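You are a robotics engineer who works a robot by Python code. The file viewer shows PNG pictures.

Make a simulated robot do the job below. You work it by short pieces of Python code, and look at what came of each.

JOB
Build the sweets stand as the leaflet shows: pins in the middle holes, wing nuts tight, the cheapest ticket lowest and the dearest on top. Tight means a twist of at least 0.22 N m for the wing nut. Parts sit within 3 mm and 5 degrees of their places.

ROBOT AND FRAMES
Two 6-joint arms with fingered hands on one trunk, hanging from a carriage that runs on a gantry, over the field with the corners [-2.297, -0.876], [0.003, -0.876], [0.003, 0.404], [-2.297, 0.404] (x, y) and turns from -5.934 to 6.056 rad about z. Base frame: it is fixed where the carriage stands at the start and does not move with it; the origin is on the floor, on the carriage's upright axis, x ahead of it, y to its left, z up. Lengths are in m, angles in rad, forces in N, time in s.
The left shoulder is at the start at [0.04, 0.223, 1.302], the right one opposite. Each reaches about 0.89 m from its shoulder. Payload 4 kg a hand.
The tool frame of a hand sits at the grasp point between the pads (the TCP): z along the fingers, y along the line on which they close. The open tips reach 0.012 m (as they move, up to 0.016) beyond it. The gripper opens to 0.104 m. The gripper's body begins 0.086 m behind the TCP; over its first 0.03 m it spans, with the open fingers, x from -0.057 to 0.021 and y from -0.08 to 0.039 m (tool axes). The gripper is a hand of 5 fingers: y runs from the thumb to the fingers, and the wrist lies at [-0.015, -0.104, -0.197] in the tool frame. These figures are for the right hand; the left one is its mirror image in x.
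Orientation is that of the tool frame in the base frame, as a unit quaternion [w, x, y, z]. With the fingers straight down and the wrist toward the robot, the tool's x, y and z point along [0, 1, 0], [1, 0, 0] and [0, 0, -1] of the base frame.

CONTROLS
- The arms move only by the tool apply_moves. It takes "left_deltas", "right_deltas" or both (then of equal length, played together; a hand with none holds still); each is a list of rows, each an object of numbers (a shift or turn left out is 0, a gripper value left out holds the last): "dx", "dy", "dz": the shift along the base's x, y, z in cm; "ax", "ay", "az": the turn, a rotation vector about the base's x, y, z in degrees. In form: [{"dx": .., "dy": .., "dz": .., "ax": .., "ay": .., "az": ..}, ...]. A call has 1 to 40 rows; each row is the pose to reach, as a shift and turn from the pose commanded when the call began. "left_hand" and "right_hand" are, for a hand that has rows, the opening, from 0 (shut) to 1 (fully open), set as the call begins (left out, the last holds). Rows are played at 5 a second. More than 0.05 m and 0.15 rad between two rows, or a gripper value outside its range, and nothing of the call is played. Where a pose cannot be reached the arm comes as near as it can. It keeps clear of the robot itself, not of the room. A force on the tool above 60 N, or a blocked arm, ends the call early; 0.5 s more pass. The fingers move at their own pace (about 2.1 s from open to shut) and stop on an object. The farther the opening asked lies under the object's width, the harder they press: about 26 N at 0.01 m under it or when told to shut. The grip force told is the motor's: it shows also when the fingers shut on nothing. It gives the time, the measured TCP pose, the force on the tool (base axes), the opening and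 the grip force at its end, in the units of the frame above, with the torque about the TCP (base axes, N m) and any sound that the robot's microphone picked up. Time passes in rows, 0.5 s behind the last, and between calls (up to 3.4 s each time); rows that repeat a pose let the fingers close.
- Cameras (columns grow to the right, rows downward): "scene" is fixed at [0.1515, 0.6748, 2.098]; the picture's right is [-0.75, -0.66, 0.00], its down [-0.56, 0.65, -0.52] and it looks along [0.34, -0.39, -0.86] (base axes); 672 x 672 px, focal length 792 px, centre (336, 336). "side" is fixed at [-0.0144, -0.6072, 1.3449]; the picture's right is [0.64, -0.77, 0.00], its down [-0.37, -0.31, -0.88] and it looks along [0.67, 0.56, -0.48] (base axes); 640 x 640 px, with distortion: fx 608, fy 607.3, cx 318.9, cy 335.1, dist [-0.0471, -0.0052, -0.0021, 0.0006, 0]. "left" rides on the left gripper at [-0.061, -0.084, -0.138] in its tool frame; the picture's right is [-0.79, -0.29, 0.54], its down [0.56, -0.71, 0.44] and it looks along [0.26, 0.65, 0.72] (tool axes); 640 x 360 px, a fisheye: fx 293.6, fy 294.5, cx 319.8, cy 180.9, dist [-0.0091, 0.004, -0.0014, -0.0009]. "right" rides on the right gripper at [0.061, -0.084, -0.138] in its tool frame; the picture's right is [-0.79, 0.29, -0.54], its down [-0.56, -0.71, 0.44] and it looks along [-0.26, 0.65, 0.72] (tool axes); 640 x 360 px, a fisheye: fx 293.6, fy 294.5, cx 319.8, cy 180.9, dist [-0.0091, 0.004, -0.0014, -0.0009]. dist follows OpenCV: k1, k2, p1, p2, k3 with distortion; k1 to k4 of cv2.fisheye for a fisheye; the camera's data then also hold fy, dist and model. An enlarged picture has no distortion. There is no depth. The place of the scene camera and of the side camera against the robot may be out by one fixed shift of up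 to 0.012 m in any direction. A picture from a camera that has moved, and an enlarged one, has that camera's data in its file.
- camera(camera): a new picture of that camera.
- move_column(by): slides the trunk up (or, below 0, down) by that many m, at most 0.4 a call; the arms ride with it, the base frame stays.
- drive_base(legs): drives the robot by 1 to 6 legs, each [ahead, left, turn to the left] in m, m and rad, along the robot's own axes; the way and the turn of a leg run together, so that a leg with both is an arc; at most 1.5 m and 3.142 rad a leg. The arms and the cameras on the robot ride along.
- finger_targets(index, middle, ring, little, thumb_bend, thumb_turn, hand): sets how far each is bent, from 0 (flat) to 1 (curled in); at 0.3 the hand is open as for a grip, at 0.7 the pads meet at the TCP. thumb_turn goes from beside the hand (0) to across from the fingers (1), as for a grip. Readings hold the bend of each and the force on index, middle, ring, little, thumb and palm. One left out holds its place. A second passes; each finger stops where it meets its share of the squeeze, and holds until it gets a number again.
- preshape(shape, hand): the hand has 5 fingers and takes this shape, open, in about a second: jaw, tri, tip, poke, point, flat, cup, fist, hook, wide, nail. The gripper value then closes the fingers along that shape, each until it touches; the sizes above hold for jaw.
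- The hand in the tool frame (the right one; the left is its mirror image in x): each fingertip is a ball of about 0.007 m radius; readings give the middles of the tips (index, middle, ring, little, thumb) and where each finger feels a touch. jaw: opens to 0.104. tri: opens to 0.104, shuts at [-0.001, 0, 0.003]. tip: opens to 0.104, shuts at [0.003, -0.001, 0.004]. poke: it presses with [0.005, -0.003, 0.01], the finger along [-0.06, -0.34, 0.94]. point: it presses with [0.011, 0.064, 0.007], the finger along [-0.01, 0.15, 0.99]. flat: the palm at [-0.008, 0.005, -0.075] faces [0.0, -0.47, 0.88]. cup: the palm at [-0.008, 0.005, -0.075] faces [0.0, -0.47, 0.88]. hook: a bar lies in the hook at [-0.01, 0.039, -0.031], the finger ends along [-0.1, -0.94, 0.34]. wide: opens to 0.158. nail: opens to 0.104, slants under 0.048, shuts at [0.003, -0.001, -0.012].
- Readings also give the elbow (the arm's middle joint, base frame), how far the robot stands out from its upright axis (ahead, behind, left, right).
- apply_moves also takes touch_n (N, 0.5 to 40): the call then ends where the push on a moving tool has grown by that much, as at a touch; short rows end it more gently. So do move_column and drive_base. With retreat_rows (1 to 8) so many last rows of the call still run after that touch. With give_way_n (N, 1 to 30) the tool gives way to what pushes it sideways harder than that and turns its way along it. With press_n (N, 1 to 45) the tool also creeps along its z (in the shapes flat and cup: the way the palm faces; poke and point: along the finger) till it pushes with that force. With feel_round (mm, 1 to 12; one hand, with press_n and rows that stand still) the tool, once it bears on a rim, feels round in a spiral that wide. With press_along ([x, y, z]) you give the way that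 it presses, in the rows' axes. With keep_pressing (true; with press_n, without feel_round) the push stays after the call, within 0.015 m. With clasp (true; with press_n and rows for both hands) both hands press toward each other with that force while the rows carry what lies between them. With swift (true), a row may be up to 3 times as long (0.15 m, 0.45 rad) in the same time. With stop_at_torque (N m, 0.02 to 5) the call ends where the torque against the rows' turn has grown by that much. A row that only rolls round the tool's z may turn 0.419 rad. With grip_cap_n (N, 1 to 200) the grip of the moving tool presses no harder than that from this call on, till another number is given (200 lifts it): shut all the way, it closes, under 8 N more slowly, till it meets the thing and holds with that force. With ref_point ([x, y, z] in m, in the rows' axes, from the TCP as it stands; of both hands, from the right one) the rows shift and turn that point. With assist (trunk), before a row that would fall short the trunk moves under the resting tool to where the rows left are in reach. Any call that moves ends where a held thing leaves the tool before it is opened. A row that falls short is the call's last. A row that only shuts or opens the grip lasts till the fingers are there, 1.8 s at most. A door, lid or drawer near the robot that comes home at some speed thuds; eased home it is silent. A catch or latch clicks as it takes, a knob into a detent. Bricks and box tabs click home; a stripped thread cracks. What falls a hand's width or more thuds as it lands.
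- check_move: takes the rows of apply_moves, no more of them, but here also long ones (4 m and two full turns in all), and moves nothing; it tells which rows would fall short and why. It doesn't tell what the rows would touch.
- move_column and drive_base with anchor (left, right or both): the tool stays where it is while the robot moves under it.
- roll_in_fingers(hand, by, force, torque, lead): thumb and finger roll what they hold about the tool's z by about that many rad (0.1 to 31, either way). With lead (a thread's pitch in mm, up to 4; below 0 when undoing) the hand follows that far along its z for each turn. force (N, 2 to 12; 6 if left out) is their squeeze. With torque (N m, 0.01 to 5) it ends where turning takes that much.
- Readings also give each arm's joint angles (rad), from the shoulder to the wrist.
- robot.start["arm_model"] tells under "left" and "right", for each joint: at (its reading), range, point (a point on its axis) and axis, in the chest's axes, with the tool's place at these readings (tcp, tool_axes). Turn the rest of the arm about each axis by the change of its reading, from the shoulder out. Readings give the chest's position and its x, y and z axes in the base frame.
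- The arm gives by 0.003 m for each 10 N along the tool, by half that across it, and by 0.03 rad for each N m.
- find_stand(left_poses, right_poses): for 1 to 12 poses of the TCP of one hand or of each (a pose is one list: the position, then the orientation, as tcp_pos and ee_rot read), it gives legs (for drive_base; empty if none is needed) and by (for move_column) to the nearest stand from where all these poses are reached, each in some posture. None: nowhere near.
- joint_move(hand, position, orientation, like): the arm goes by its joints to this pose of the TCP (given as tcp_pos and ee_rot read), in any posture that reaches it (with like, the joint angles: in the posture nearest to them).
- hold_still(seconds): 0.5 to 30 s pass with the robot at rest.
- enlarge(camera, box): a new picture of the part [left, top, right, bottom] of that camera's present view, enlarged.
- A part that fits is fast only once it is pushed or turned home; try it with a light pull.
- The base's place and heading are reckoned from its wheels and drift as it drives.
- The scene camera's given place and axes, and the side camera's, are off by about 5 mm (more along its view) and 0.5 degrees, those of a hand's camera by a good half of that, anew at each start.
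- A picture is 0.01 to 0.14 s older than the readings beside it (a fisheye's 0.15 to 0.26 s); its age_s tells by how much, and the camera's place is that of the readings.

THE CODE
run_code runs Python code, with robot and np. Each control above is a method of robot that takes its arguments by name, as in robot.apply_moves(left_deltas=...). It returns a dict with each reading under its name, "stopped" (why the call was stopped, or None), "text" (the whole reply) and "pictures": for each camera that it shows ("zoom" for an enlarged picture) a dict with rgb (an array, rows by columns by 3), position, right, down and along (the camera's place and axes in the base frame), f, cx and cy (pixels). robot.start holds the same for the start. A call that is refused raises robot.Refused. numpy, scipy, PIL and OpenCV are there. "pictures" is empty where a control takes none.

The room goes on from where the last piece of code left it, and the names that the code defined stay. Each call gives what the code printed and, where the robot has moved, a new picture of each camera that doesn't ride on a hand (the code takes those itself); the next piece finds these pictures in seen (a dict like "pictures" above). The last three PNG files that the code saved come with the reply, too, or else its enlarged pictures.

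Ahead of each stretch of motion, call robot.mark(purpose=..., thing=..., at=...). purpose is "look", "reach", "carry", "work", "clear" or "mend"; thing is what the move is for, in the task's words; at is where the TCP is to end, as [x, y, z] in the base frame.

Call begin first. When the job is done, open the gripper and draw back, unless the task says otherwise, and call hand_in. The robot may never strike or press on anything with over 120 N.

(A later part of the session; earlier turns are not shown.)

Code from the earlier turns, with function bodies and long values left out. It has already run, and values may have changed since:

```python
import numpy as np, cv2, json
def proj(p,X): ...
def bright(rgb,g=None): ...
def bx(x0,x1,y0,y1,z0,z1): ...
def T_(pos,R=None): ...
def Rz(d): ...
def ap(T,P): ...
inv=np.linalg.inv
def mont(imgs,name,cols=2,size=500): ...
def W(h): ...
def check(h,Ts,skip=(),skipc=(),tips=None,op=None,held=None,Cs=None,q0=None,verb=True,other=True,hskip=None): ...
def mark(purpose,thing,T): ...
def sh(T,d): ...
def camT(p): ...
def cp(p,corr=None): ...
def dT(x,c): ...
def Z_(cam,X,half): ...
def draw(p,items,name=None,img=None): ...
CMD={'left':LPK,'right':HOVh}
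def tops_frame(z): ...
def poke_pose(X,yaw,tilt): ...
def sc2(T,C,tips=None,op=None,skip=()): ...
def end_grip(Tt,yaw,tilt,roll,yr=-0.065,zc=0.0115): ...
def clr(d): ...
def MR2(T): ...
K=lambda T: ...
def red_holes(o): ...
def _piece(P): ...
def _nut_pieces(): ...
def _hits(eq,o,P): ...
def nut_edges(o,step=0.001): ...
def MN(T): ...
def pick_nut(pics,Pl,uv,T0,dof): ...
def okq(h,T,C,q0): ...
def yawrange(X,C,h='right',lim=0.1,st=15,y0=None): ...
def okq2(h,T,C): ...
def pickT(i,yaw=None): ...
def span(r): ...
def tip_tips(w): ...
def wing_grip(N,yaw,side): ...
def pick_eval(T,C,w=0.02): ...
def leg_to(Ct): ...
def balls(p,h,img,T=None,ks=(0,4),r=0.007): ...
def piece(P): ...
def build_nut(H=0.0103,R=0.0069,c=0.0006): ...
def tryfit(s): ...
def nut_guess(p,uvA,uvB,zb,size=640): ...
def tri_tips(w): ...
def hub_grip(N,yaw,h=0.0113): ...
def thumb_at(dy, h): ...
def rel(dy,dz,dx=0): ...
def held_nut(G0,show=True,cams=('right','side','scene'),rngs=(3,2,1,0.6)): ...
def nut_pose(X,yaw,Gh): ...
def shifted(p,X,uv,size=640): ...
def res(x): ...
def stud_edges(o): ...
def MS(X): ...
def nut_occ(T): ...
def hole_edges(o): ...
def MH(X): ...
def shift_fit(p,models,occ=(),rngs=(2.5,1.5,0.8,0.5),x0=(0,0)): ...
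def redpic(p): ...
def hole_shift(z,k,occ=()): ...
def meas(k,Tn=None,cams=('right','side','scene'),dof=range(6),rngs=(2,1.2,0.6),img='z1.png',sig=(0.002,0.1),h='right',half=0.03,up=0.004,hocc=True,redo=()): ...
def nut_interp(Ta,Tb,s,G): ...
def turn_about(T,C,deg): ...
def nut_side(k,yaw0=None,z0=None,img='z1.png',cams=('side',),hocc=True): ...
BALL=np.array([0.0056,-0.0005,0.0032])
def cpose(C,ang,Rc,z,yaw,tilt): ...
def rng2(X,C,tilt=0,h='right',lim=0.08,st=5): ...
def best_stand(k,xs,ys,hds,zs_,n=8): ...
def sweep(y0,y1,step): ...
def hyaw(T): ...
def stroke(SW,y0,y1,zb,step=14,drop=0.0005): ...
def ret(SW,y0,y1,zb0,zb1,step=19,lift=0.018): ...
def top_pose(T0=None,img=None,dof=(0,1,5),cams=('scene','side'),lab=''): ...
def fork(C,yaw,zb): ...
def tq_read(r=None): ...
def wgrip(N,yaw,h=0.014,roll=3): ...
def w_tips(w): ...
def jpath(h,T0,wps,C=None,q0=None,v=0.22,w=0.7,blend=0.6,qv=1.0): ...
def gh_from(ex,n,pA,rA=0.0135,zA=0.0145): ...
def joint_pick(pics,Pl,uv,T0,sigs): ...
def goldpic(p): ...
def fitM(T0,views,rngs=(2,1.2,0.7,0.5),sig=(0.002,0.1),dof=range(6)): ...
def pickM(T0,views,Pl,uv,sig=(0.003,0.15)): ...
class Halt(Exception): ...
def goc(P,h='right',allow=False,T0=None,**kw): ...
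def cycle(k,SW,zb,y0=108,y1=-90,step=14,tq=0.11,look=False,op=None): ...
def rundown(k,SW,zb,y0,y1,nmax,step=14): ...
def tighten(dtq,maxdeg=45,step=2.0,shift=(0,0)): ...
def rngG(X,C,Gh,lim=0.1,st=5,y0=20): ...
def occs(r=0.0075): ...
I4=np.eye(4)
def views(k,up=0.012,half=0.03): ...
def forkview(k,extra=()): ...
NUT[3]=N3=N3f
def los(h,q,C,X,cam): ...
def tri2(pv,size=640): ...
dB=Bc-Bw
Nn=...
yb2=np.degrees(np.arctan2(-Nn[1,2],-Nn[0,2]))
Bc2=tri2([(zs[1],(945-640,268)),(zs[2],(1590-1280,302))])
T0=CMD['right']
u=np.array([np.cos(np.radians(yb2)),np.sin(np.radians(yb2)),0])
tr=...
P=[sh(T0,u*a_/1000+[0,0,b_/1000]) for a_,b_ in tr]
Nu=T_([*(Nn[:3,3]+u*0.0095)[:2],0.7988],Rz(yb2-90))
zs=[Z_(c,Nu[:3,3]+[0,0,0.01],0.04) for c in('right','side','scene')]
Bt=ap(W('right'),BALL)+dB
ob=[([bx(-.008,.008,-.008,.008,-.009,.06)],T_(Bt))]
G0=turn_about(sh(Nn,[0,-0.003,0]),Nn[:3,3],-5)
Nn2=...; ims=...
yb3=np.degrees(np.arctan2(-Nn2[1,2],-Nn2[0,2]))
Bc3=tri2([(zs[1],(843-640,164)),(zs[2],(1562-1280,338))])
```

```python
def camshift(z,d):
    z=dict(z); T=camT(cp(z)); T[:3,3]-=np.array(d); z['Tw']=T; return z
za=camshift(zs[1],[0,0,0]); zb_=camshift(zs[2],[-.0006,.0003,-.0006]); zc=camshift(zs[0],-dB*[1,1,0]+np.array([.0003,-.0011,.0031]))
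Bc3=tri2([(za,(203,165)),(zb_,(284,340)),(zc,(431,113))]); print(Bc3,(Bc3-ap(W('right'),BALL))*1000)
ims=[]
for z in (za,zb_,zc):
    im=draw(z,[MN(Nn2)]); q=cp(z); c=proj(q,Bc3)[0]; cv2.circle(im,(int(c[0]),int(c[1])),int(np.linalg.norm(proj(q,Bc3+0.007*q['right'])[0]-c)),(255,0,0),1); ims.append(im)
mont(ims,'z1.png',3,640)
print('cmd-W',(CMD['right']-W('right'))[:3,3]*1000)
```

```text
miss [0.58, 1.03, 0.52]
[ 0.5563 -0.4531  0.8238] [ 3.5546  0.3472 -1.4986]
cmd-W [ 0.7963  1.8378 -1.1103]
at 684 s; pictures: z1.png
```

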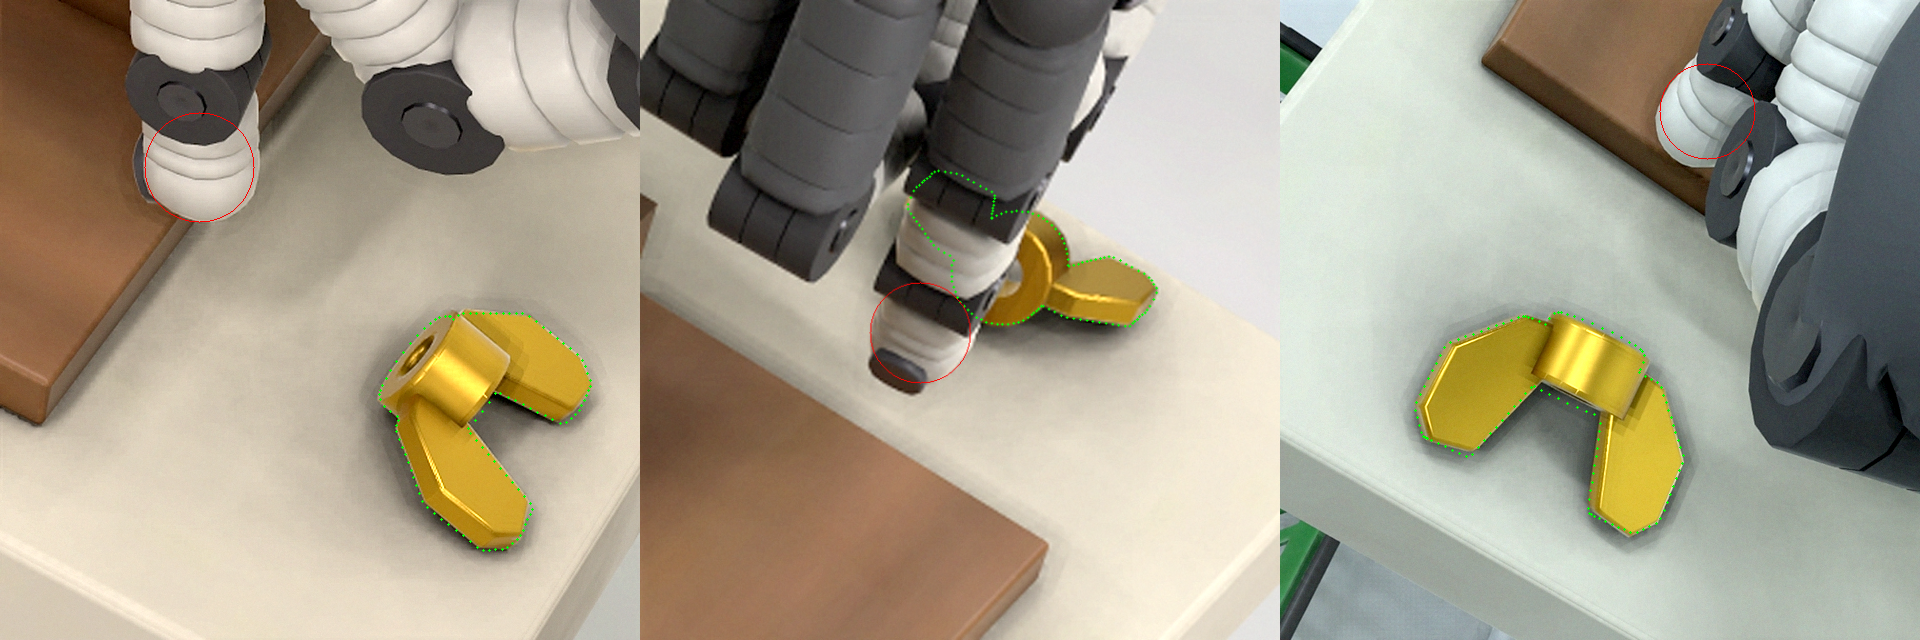

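```python
rim=ap(Nn2,[0,0.007,0.0006]); u=np.array([np.cos(np.radians(yb3)),np.sin(np.radians(yb3)),0]); Bc=Bc3+[0,-0.0003,0]
D=rim+u*0.0005+[0,0,0.007]-Bc; print(D); T0=CMD['right']
P=[sh(T0,D*[.2,.2,0]+[0,0,0.002]),sh(T0,D*[.55,.55,0]+[0,0,0.003]),sh(T0,D*[.9,.9,0]+[0,0,0.003]),sh(T0,D+[0,0,0.003]),sh(T0,D+[0,0,0.001]),sh(T0,D+[0,0,-0.0008])]
mark('mend','wing nut',sh(T0,D)); r=goc(P,allow=True,tips=True); Tt=CMD['right']; Bt0=Bc+D+[0,0,-0.0008]
def look3(X,half=0.03):
    return [Z_(c,X,half) for c in('side','scene','right')]
zs=look3(Nn2[:3,3]+[0,0,0.006]); mont([draw(zs[0],[MN(Nn2)])]+[bright(z['rgb']) for z in zs[1:]],'z1.png',3,640)
```

```text
[ 0.0027 -0.0319 -0.0024]
t 685.5 stopped: None
  right [ 0.5629 -0.484   0.825 ] F [0.5, 1.1, 1.1] M [-0.01, -0.02, -0.01] w 0.0002 grip 0.1 poke ff [0.7, 0.1, 0.0, 0.0, 0.0, 0.0]
   tips [[0.0053, 0.0001, 0.003], [-0.0096, -0.0036, -0.0469], [-0.0257, -0.008, -0.0541], [-0.0426, -0.0099, -0.0622], [0.0068, -0.0026, -0.0414]] bend [0.71, 0.93, 0.95, 0.96, 1.0, 1.0]
   right_touch: [[0.0047, -0.0042, 0.0079], -, -, -, -] | right joints allow a turn about the tool's z of: [0.524, -0.698]
at 686 s; pictures: scene, side, z1.png
```

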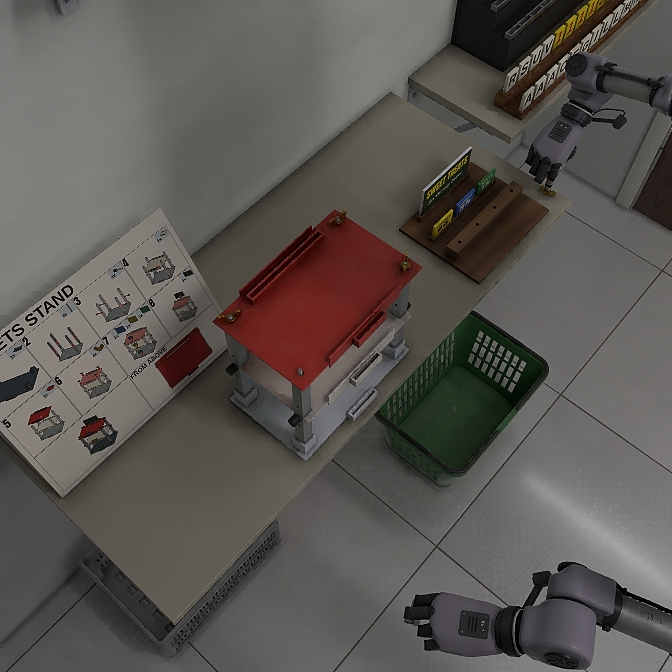

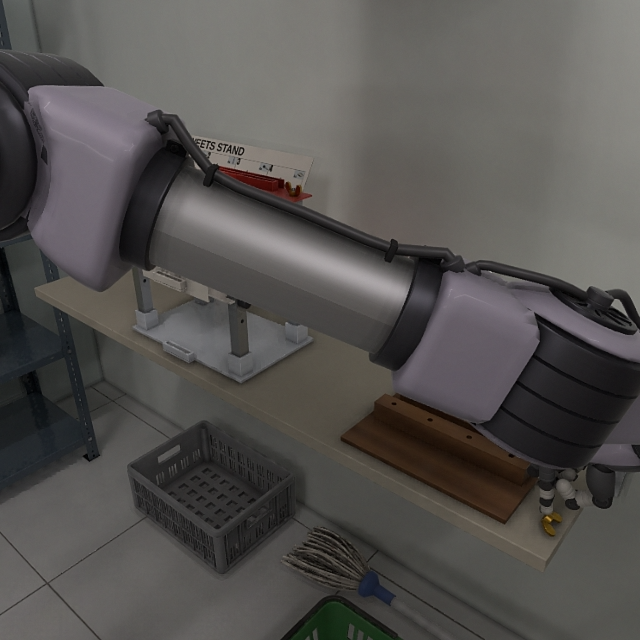

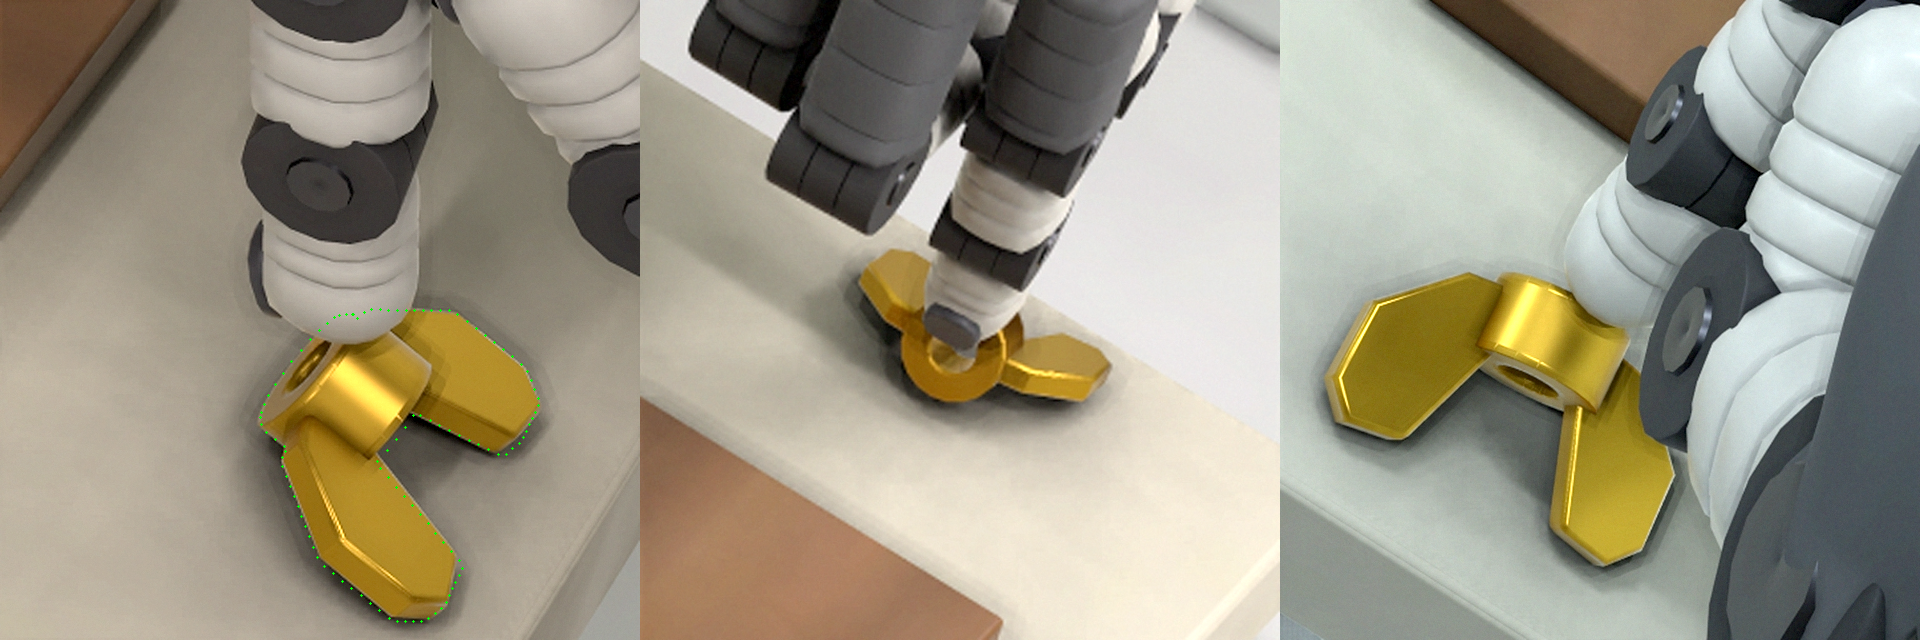

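```python
tr=[(1.3,-0.4),(3,-1.1),(5.3,-2.2),(7.7,-2.35),(10,-2.7),(11.4,-2.95)]
P=[sh(Tt,u*a_/1000+[0,0,b_/1000]) for a_,b_ in tr]
mark('mend','wing nut',P[-1]); r=goc(P,allow=True,tips=True)
def nut_roll(th):
    ex=Nn2[:3,0]*[1,1,0]; ex/=np.linalg.norm(ex); P1=ap(Nn2,[0,-0.007,0.0085]); P1[2]=0.7986
    Rf=np.c_[ex,[0,0,1],np.cross(ex,[0,0,1])]; Tf=T_(P1-Rf@[0,-0.007,0.0085],Rf); piv=P1 if th<0 else ap(Tf,[0,-0.007,0.0006])
    return dT(np.r_[0,0,0,-ex*np.radians(th)],piv)@Tf
zs=look3(Nn2[:3,3]+[0,0.004,0.006]); Nr=nut_roll(25)
mont([draw(zs[0],[MN(Nr)]),draw(camshift(zs[1],[-.0006,.0003,-.0006]),[MN(Nr)]),bright(zs[2]['rgb'])],'z1.png',3,640)
```

```text
t 687.0 stopped: None
  right [ 0.5601 -0.4729  0.8207] F [-0.2, 0.1, -1.0] M [0.05, 0.0, 0.01] w 0.0002 grip 0.1 poke ff [0.0, 0.0, 0.1, 0.1, 0.0, 0.0]
   tips [[0.0053, 0.0001, 0.003], [-0.0096, -0.0036, -0.0469], [-0.0257, -0.008, -0.0541], [-0.0426, -0.0099, -0.0622], [0.0068, -0.0026, -0.0414]] bend [0.71, 0.93, 0.95, 0.96, 1.0, 1.0]
   right joints allow a turn about the tool's z of: [0.524, -0.873]
at 687 s; pictures: scene, side, z1.png
```

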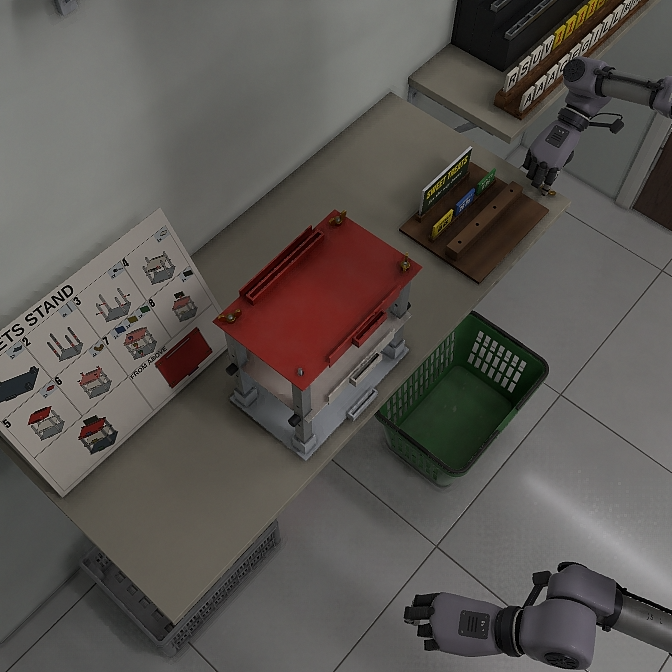

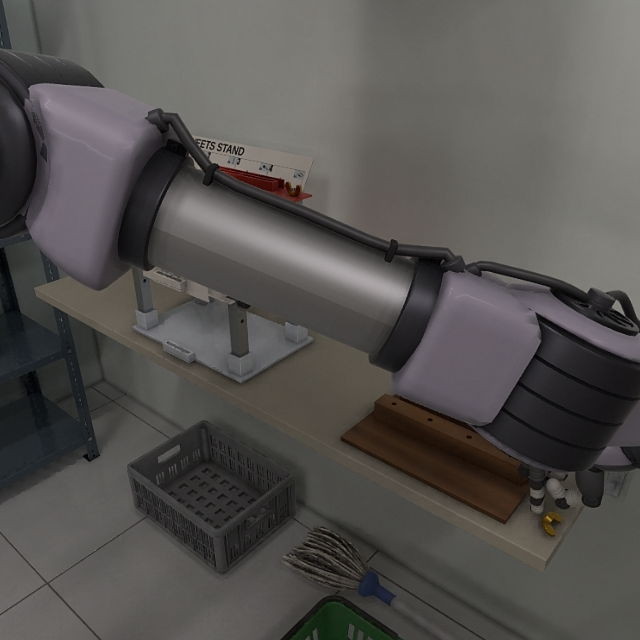

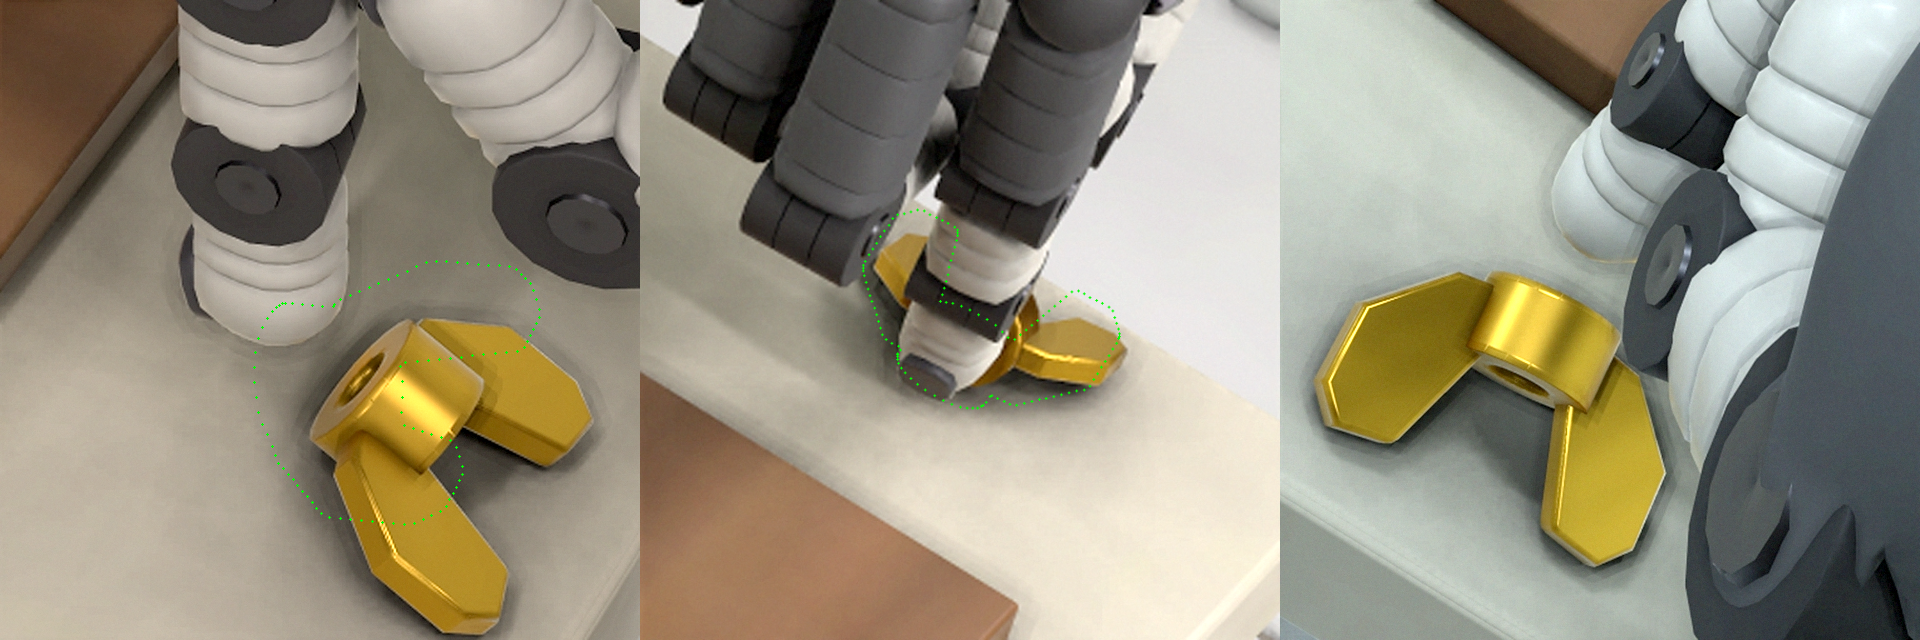

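```python
def fit3(G0,zs,Bt,rngs=(2,1.2,0.7),sig=(0.002,0.1)):
    ob=[([bx(-.008,.008,-.008,.008,-.009,.06)],T_(Bt))]
    Z3=[zs[0],camshift(zs[1],[-.0006,.0003,-.0006]),camshift(zs[2],[-.003,.0012,.002])]
    n=3; views=[(Z3[0],I4,0.0002,ob),(Z3[1],I4,0.0004,ob),(Z3[2],I4,0.0015,ob)]
    T,ims,_=fitM(G0,views,rngs=rngs,sig=sig)
    print('  nut',T[:3,3],'theta %.1f'%np.degrees(np.arcsin(T[2,2])),'heading %.1f'%np.degrees(np.arctan2(-T[1,2],-T[0,2])),'wing slope %.1f'%np.degrees(np.arcsin(T[2,0])))
    return T,ims,Z3
Bt=Bt0+u*0.0114+[0,0,-0.00295]
Nn3,ims,Z3=fit3(sh(Nn2,[0,-0.001,0]),zs,Bt)
Bc4=tri2([(Z3[0],(272,271)),(Z3[1],(314,352))]); print(Bc4,Bt)
for z,im in zip(Z3,ims):
    q=cp(z)
    for B_,col in((Bt,(0,0,255)),(Bc4,(255,0,0))):
        c=proj(q,B_)[0]; cv2.circle(im,(int(c[0]),int(c[1])),int(np.linalg.norm(proj(q,B_+0.007*q['right'])[0]-c)),col,1)
mont(ims,'z1.png',3,640)
```

```text
fitM d [0.1 1.  0.1] [-0.   0.6  0.1] shifts [-0.  -0.   0.   0.1  0.1 -0.  -0.7  1.9  0.1] n [74, 55, 89]
  nut [ 0.559  -0.4825  0.8083] theta -22.9 heading 94.9 wing slope 0.5
  miss [1.11, 1.11]
[ 0.5572 -0.4729  0.8166] [ 0.558  -0.474   0.8177]
at 687 s; pictures: z1.png
```

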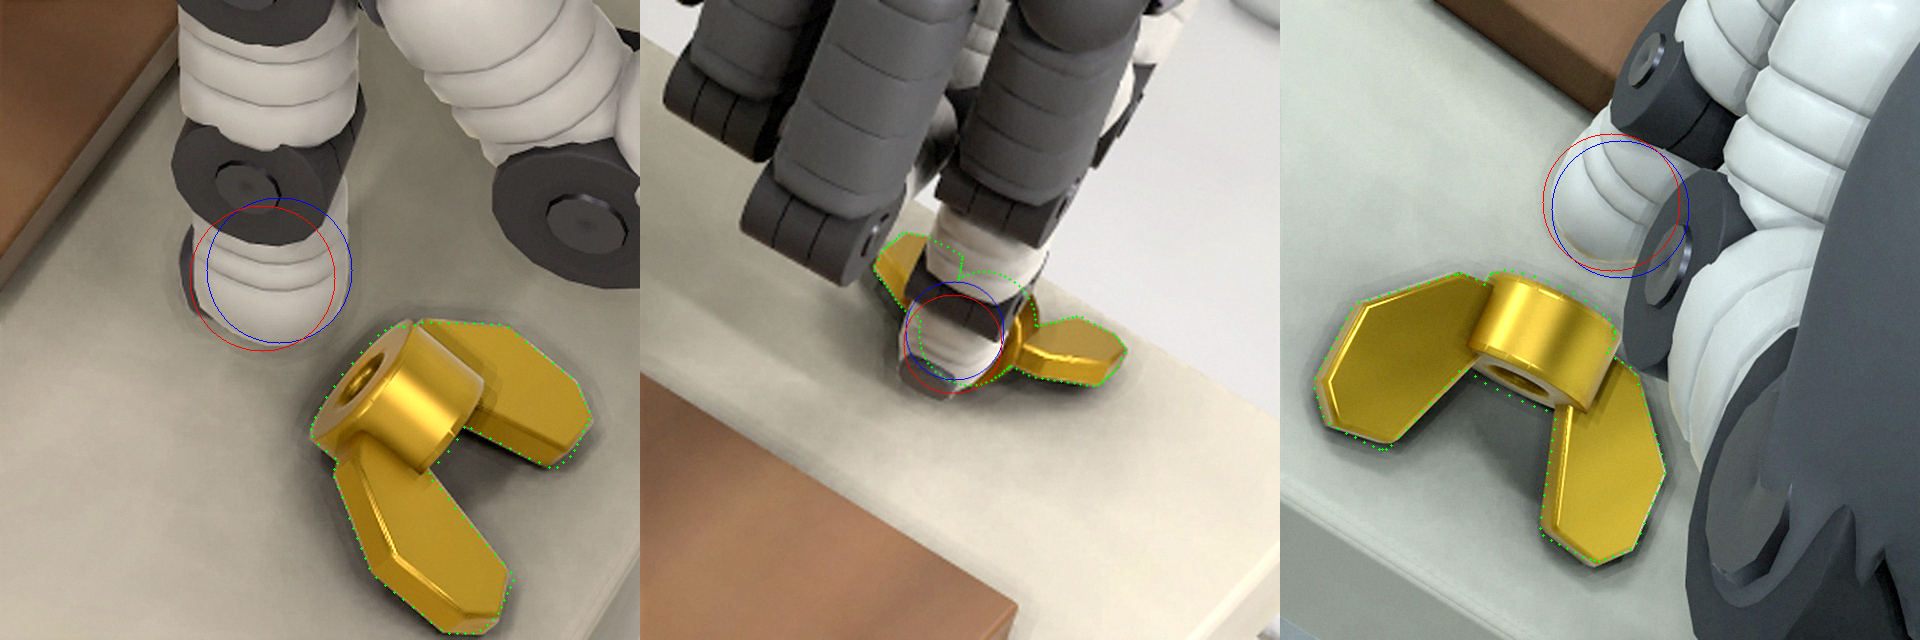

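```python
Bc=np.array([0.5576,-0.4734,0.8173]); Tb0=CMD['right']; ballat=lambda X: sh(Tb0,np.array(X)-Bc)
rim=ap(Nn3,[0,0.007,0.0006]); B1=rim-u*0.0015+[0,0,0.0053]; print(B1)
P=[ballat(Bc-u*0.003+[0,0,0.005]),ballat(B1+u*0.004+[0,0,0.005]),ballat(B1+[0,0,0.004]),ballat(B1+[0,0,0.0015]),ballat(B1)]
mark('mend','wing nut',P[-1]); r=goc(P,allow=True,tips=True)
zs=look3(Nn3[:3,3]+[0,0.002,0.006]); Tq,ims,Z3=fit3(Nn3,zs,B1); mont(ims,'z1.png',3,640); print('ball in nut',ap(inv(Tq),B1)*1000)
```

```text
[ 0.5593 -0.4873  0.8198]
t 688.3 stopped: None
  right [ 0.5627 -0.4851  0.8245] F [-0.6, 0.1, 3.6] M [-0.01, 0.01, -0.03] w 0.0002 grip 0.0 poke ff [2.8, 0.0, 0.0, 0.1, 0.0, 0.0]
   tips [[0.0053, 0.0001, 0.003], [-0.0096, -0.0036, -0.0469], [-0.0257, -0.008, -0.0541], [-0.0426, -0.0099, -0.0622], [0.0068, -0.0026, -0.0414]] bend [0.71, 0.93, 0.95, 0.96, 1.0, 1.0]
   right_touch: [[0.0064, 0.0006, 0.0093], -, -, -, -] | right joints allow a turn about the tool's z of: [0.524, -0.698]
  fitM d [ 0.2  0.2 -0.5] [-2.1  0.3 -0.1] shifts [-0.  -0.  -0.  -0.   0.  -0.   0.9  0.1  0.2] n [68, 80, 56]
  nut [ 0.5592 -0.4824  0.8077] theta -20.8 heading 94.6 wing slope 0.0
ball in nut [-0.2656 12.9991  0.3341]
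at 688 s; pictures: scene, side, z1.png
```

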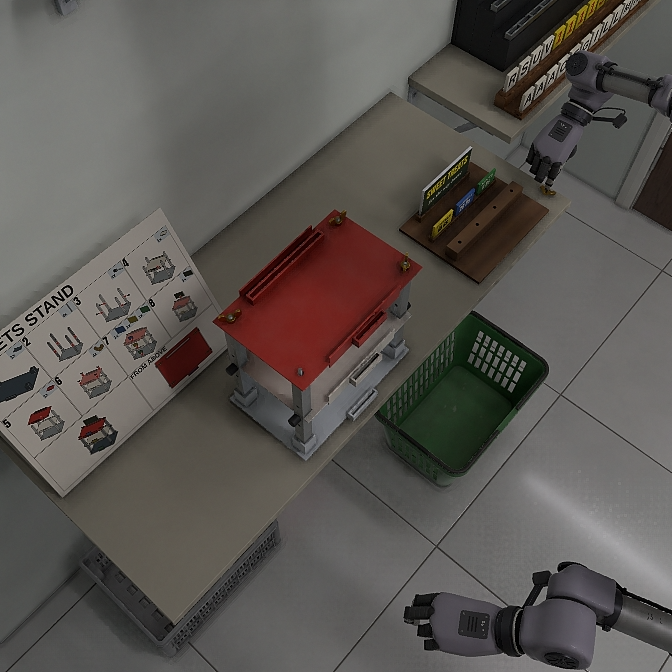

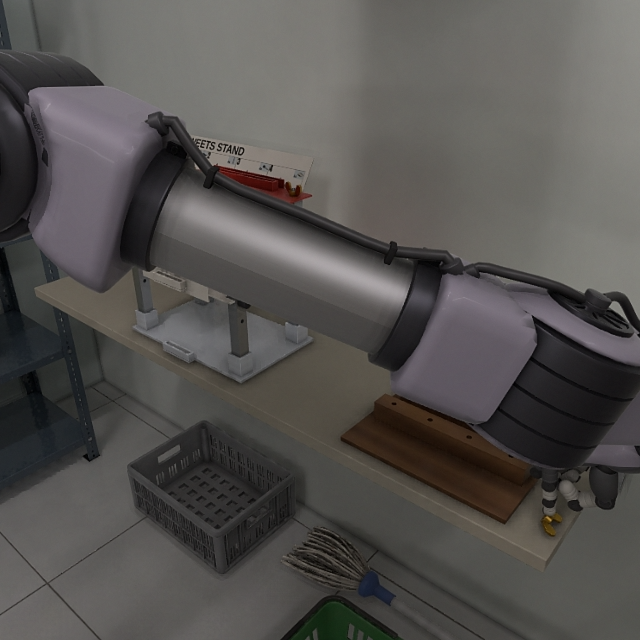

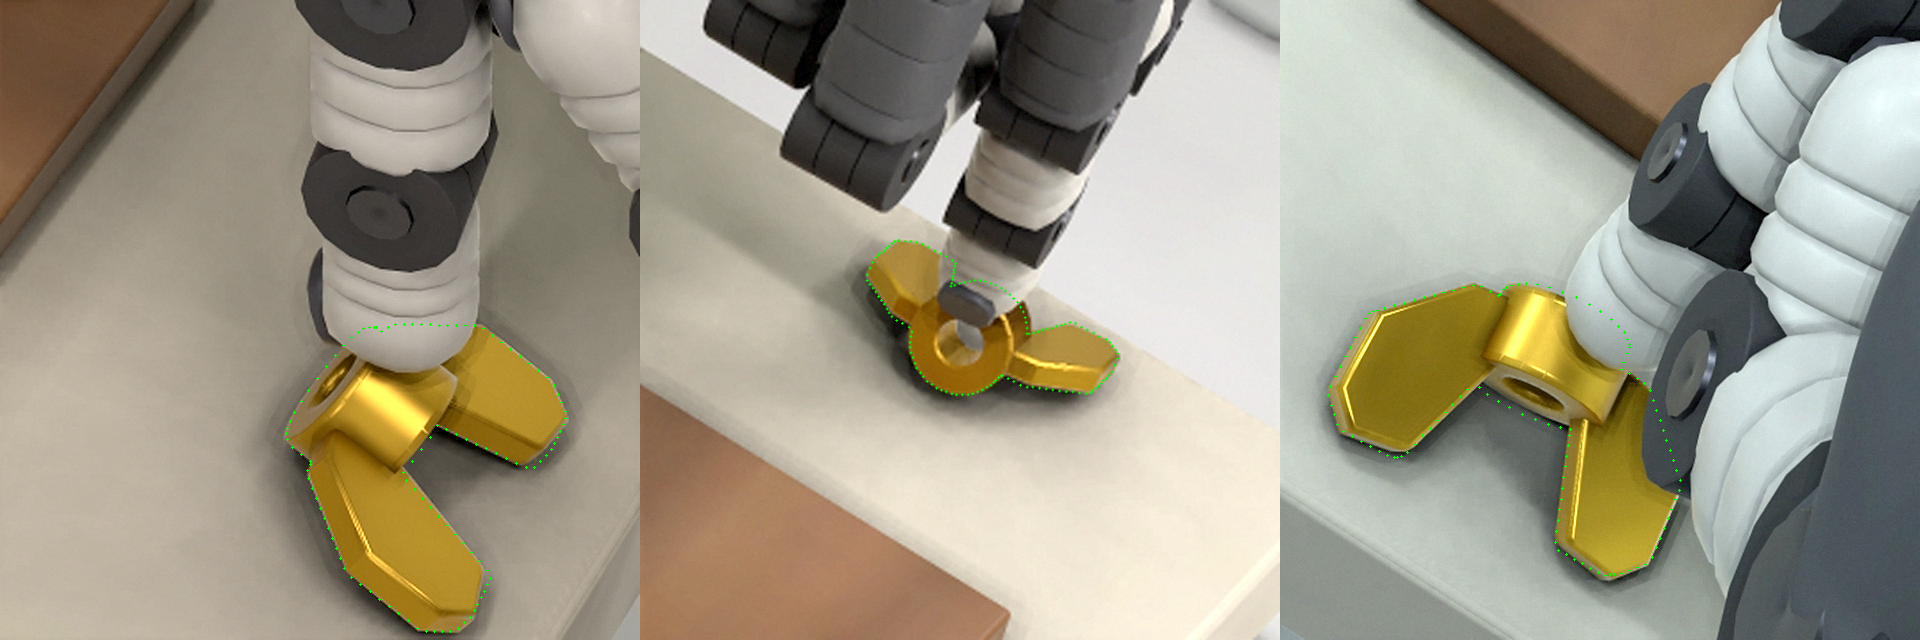

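```python
Tt=CMD['right']
def rollto(tr,th):
    global zs,Tq
    P=[sh(Tt,u*a_/1000+[0,0,b_/1000]) for a_,b_ in tr]; mark('mend','wing nut',P[-1]); r=goc(P,allow=True,tips=True)
    B=B1+u*tr[-1][0]/1000+[0,0,tr[-1][1]/1000]
    zs=look3(Nn3[:3,3]+[0,0.004,0.006]); Tq,ims,Z3=fit3(nut_roll(th),zs,B,rngs=(3,2,1.2,0.7),sig=(0.002,0.2)); mont(ims,'z1.png',3,640); print('ball in nut',ap(inv(Tq),B)*1000)
rollto([(1.2,-0.25),(3,-0.7),(4.6,-1.2),(5.7,-1.55)],0)
```

```text
t 689.3 stopped: None
  right [ 0.5625 -0.4808  0.8228] F [0.6, 1.2, 3.0] M [0.0, 0.04, -0.01] w 0.0002 grip 0.0 poke ff [2.4, 0.0, 0.0, 0.1, 0.0, 0.0]
   tips [[0.0053, 0.0001, 0.003], [-0.0096, -0.0036, -0.0469], [-0.0257, -0.008, -0.0541], [-0.0426, -0.0099, -0.0622], [0.0068, -0.0026, -0.0414]] bend [0.71, 0.93, 0.95, 0.96, 1.0, 1.0]
   right_touch: [[0.0065, -0.0003, 0.0098], -, -, -, -] | right joints allow a turn about the tool's z of: [0.524, -0.698]
  fitM d [ 0.5 -0.2 -0.4] [-0.4  1.9 -0.6] shifts [ 0.  -0.1  0.  -0.   0.2 -0.1  0.   1.7 -0.4] n [66, 64, 76]
  nut [ 0.5593 -0.4794  0.8052] theta 0.3 heading 94.0 wing slope -1.9
ball in nut [-1.0921 12.9705  2.253 ]
at 689 s; pictures: scene, side, z1.png
```

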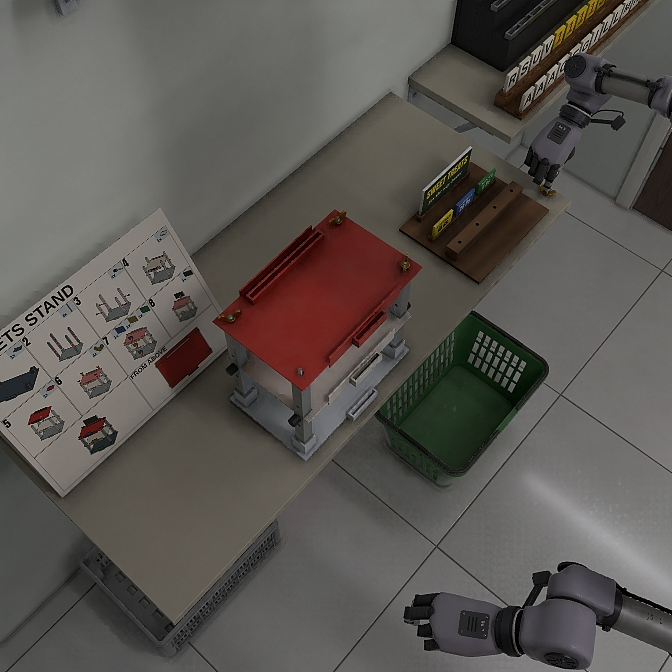

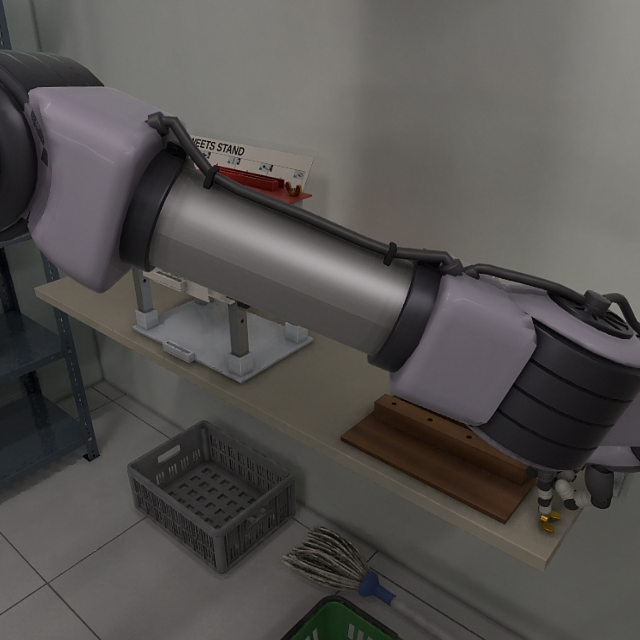

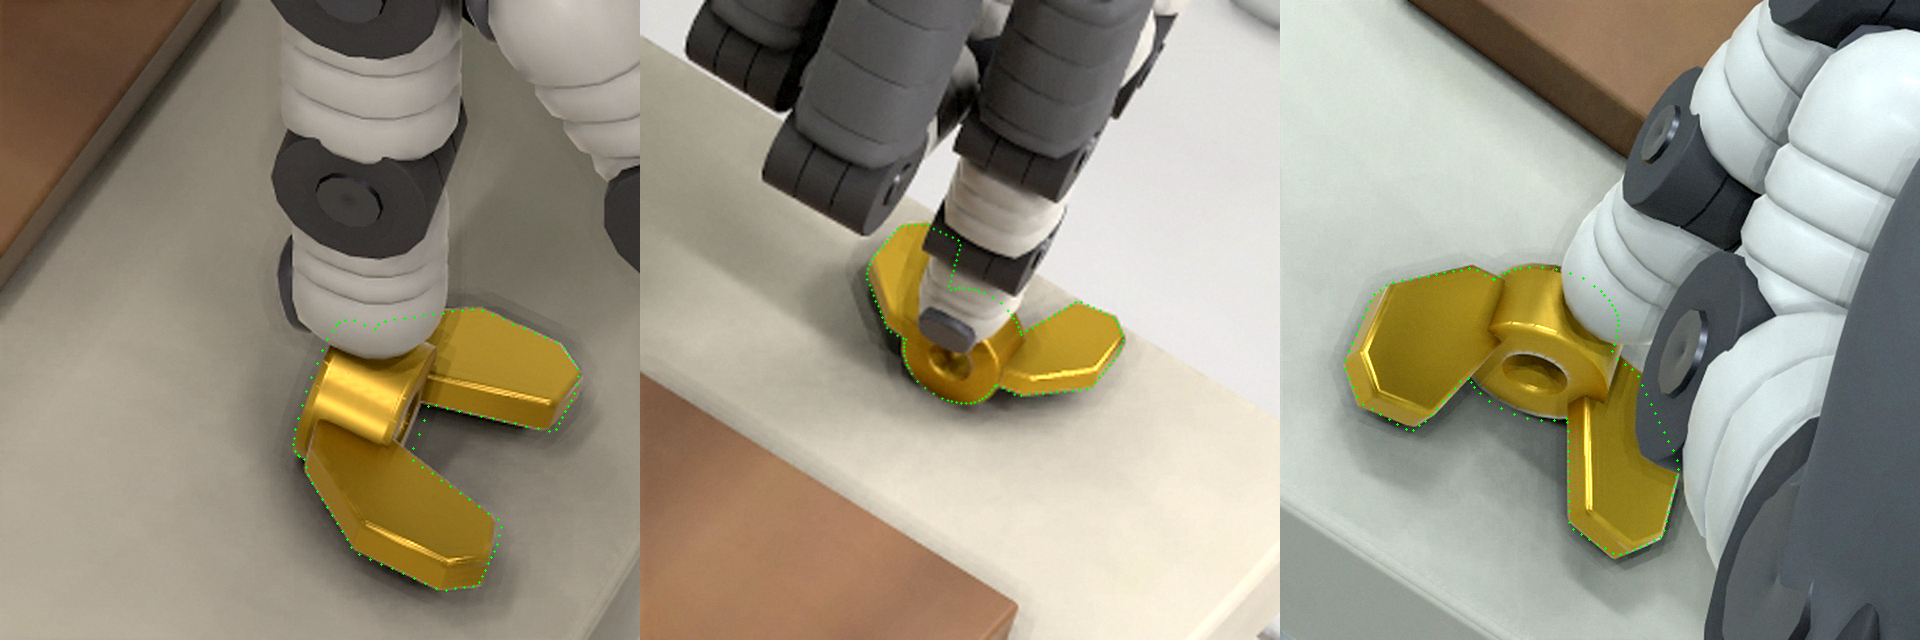

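```python
rollto([(7,-1.45),(9.2,-1.35),(11.7,-1.4),(14.2,-1.7),(15.9,-2.05)],40)
```

```text
t 690.8 stopped: None
  right [ 0.5609 -0.4707  0.8209] F [0.2, 0.3, 0.6] M [0.0, -0.01, -0.01] w 0.0002 grip 0.1 poke ff [1.0, 0.0, 0.0, 0.0, 0.0, 0.1]
   tips [[0.005, -0.0008, 0.0025], [-0.0096, -0.0036, -0.0469], [-0.0257, -0.008, -0.0541], [-0.0426, -0.0099, -0.0622], [0.0068, -0.0026, -0.0414]] bend [0.71, 0.93, 0.95, 0.96, 1.0, 1.0]
   right_touch: [[0.0073, -0.005, 0.0066], -, -, -, -] | right joints allow a turn about the tool's z of: [0.524, -0.873]
  fitM d [-0.2 -1.   0.4] [ 5.8 -1.2  0.7] shifts [-0.  -0.  -0.   0.2  0.1  0.1  0.6  1.   0.4] n [65, 49, 64]
  nut [ 0.5583 -0.4758  0.804 ] theta 34.3 heading 94.0 wing slope 1.7
ball in nut [ 0.4563 13.8288  4.1166]
at 691 s; pictures: scene, side, z1.png
```

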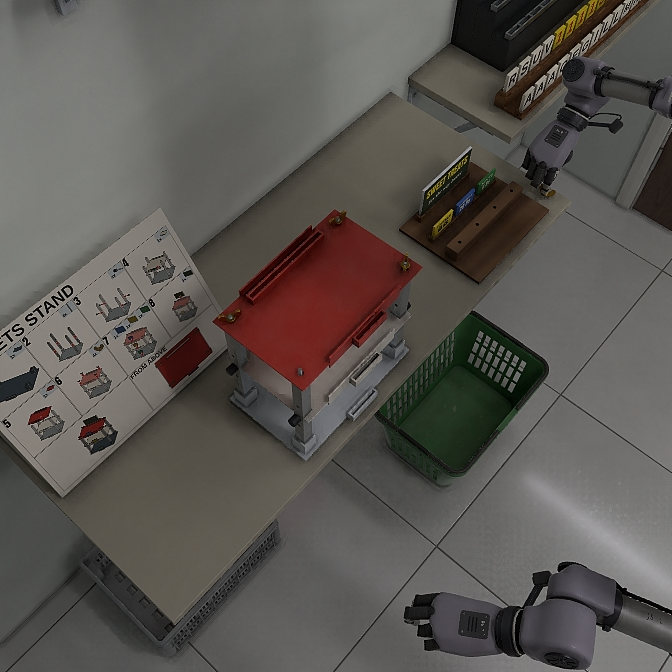

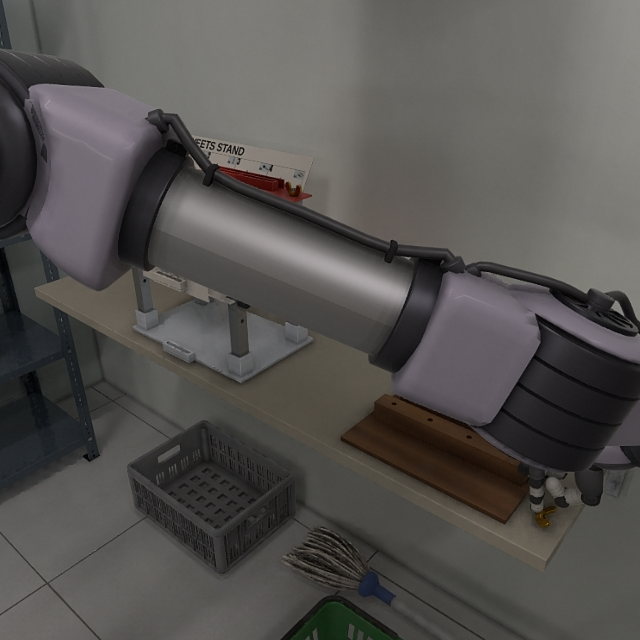

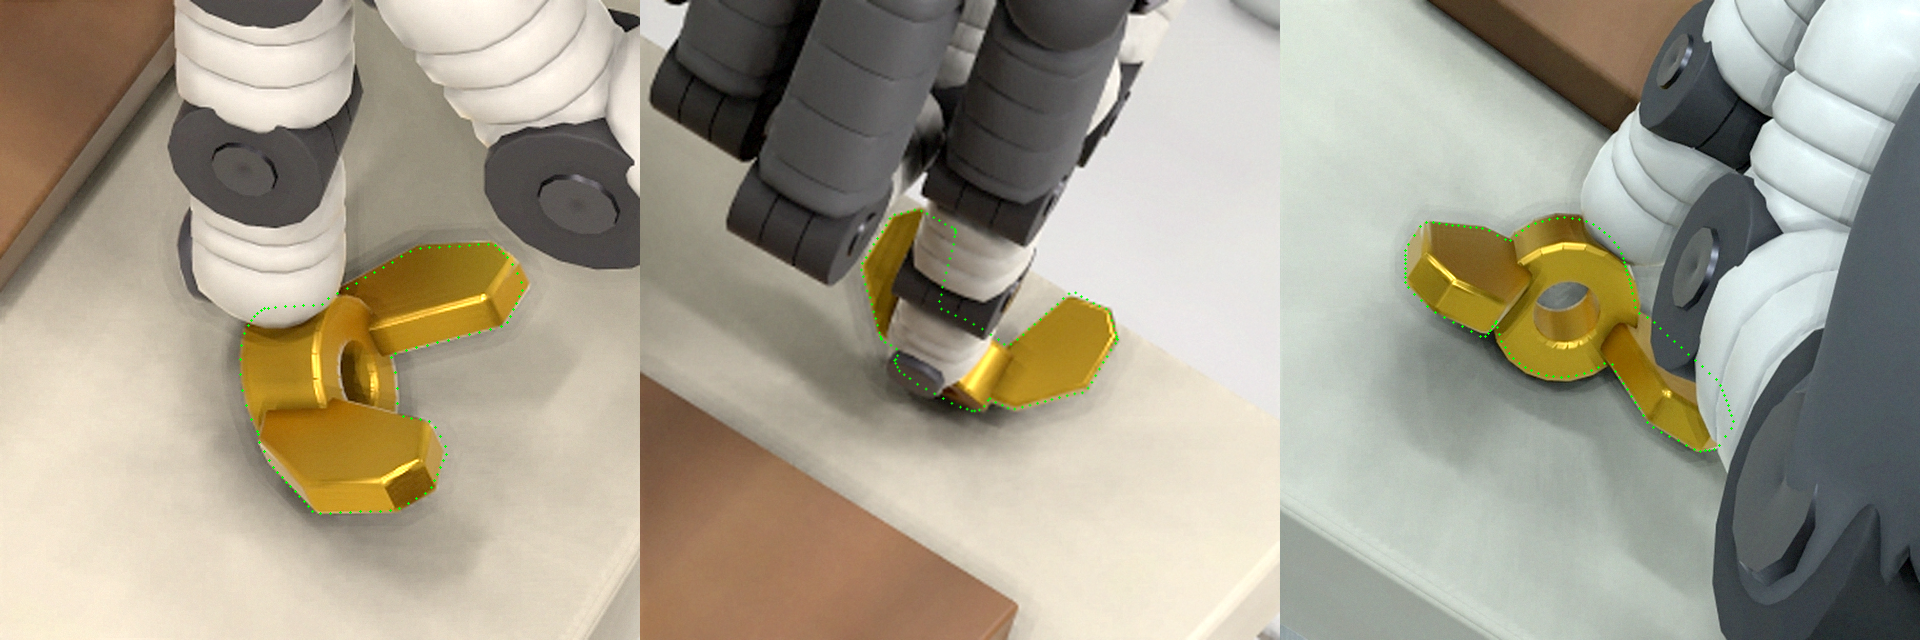

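```python
rollto([(16.7,-2.75),(18.9,-3.95),(21.5,-5.65),(23.2,-6.9)],70)
```

```text
t 692.1 stopped: None
  right [ 0.5601 -0.4629  0.8158] F [0.3, 0.9, -0.2] M [0.0, -0.03, 0.0] w 0.0002 grip 0.0 poke ff [0.0, 0.0, 0.0, 0.0, 0.0, 0.1]
   tips [[0.0048, 0.0, 0.0032], [-0.0096, -0.0036, -0.0469], [-0.0257, -0.008, -0.0541], [-0.0426, -0.0099, -0.0622], [0.0068, -0.0026, -0.0414]] bend [0.71, 0.93, 0.95, 0.96, 1.0, 1.0]
   right joints allow a turn about the tool's z of: [0.524, -0.873]
  fitM d [-1.1 -0.9  0.3] [ 6.6 -8.9  6.2] shifts [ 0.  -0.   0.   0.   0.2 -0.1 -1.  -3.9  6.6] n [62, 57, 74]
  nut [ 0.5572 -0.474   0.8007] theta 62.9 heading 80.8 wing slope 9.7
ball in nut [ 3.8489 13.6967  6.445 ]
at 692 s; pictures: scene, side, z1.png
```

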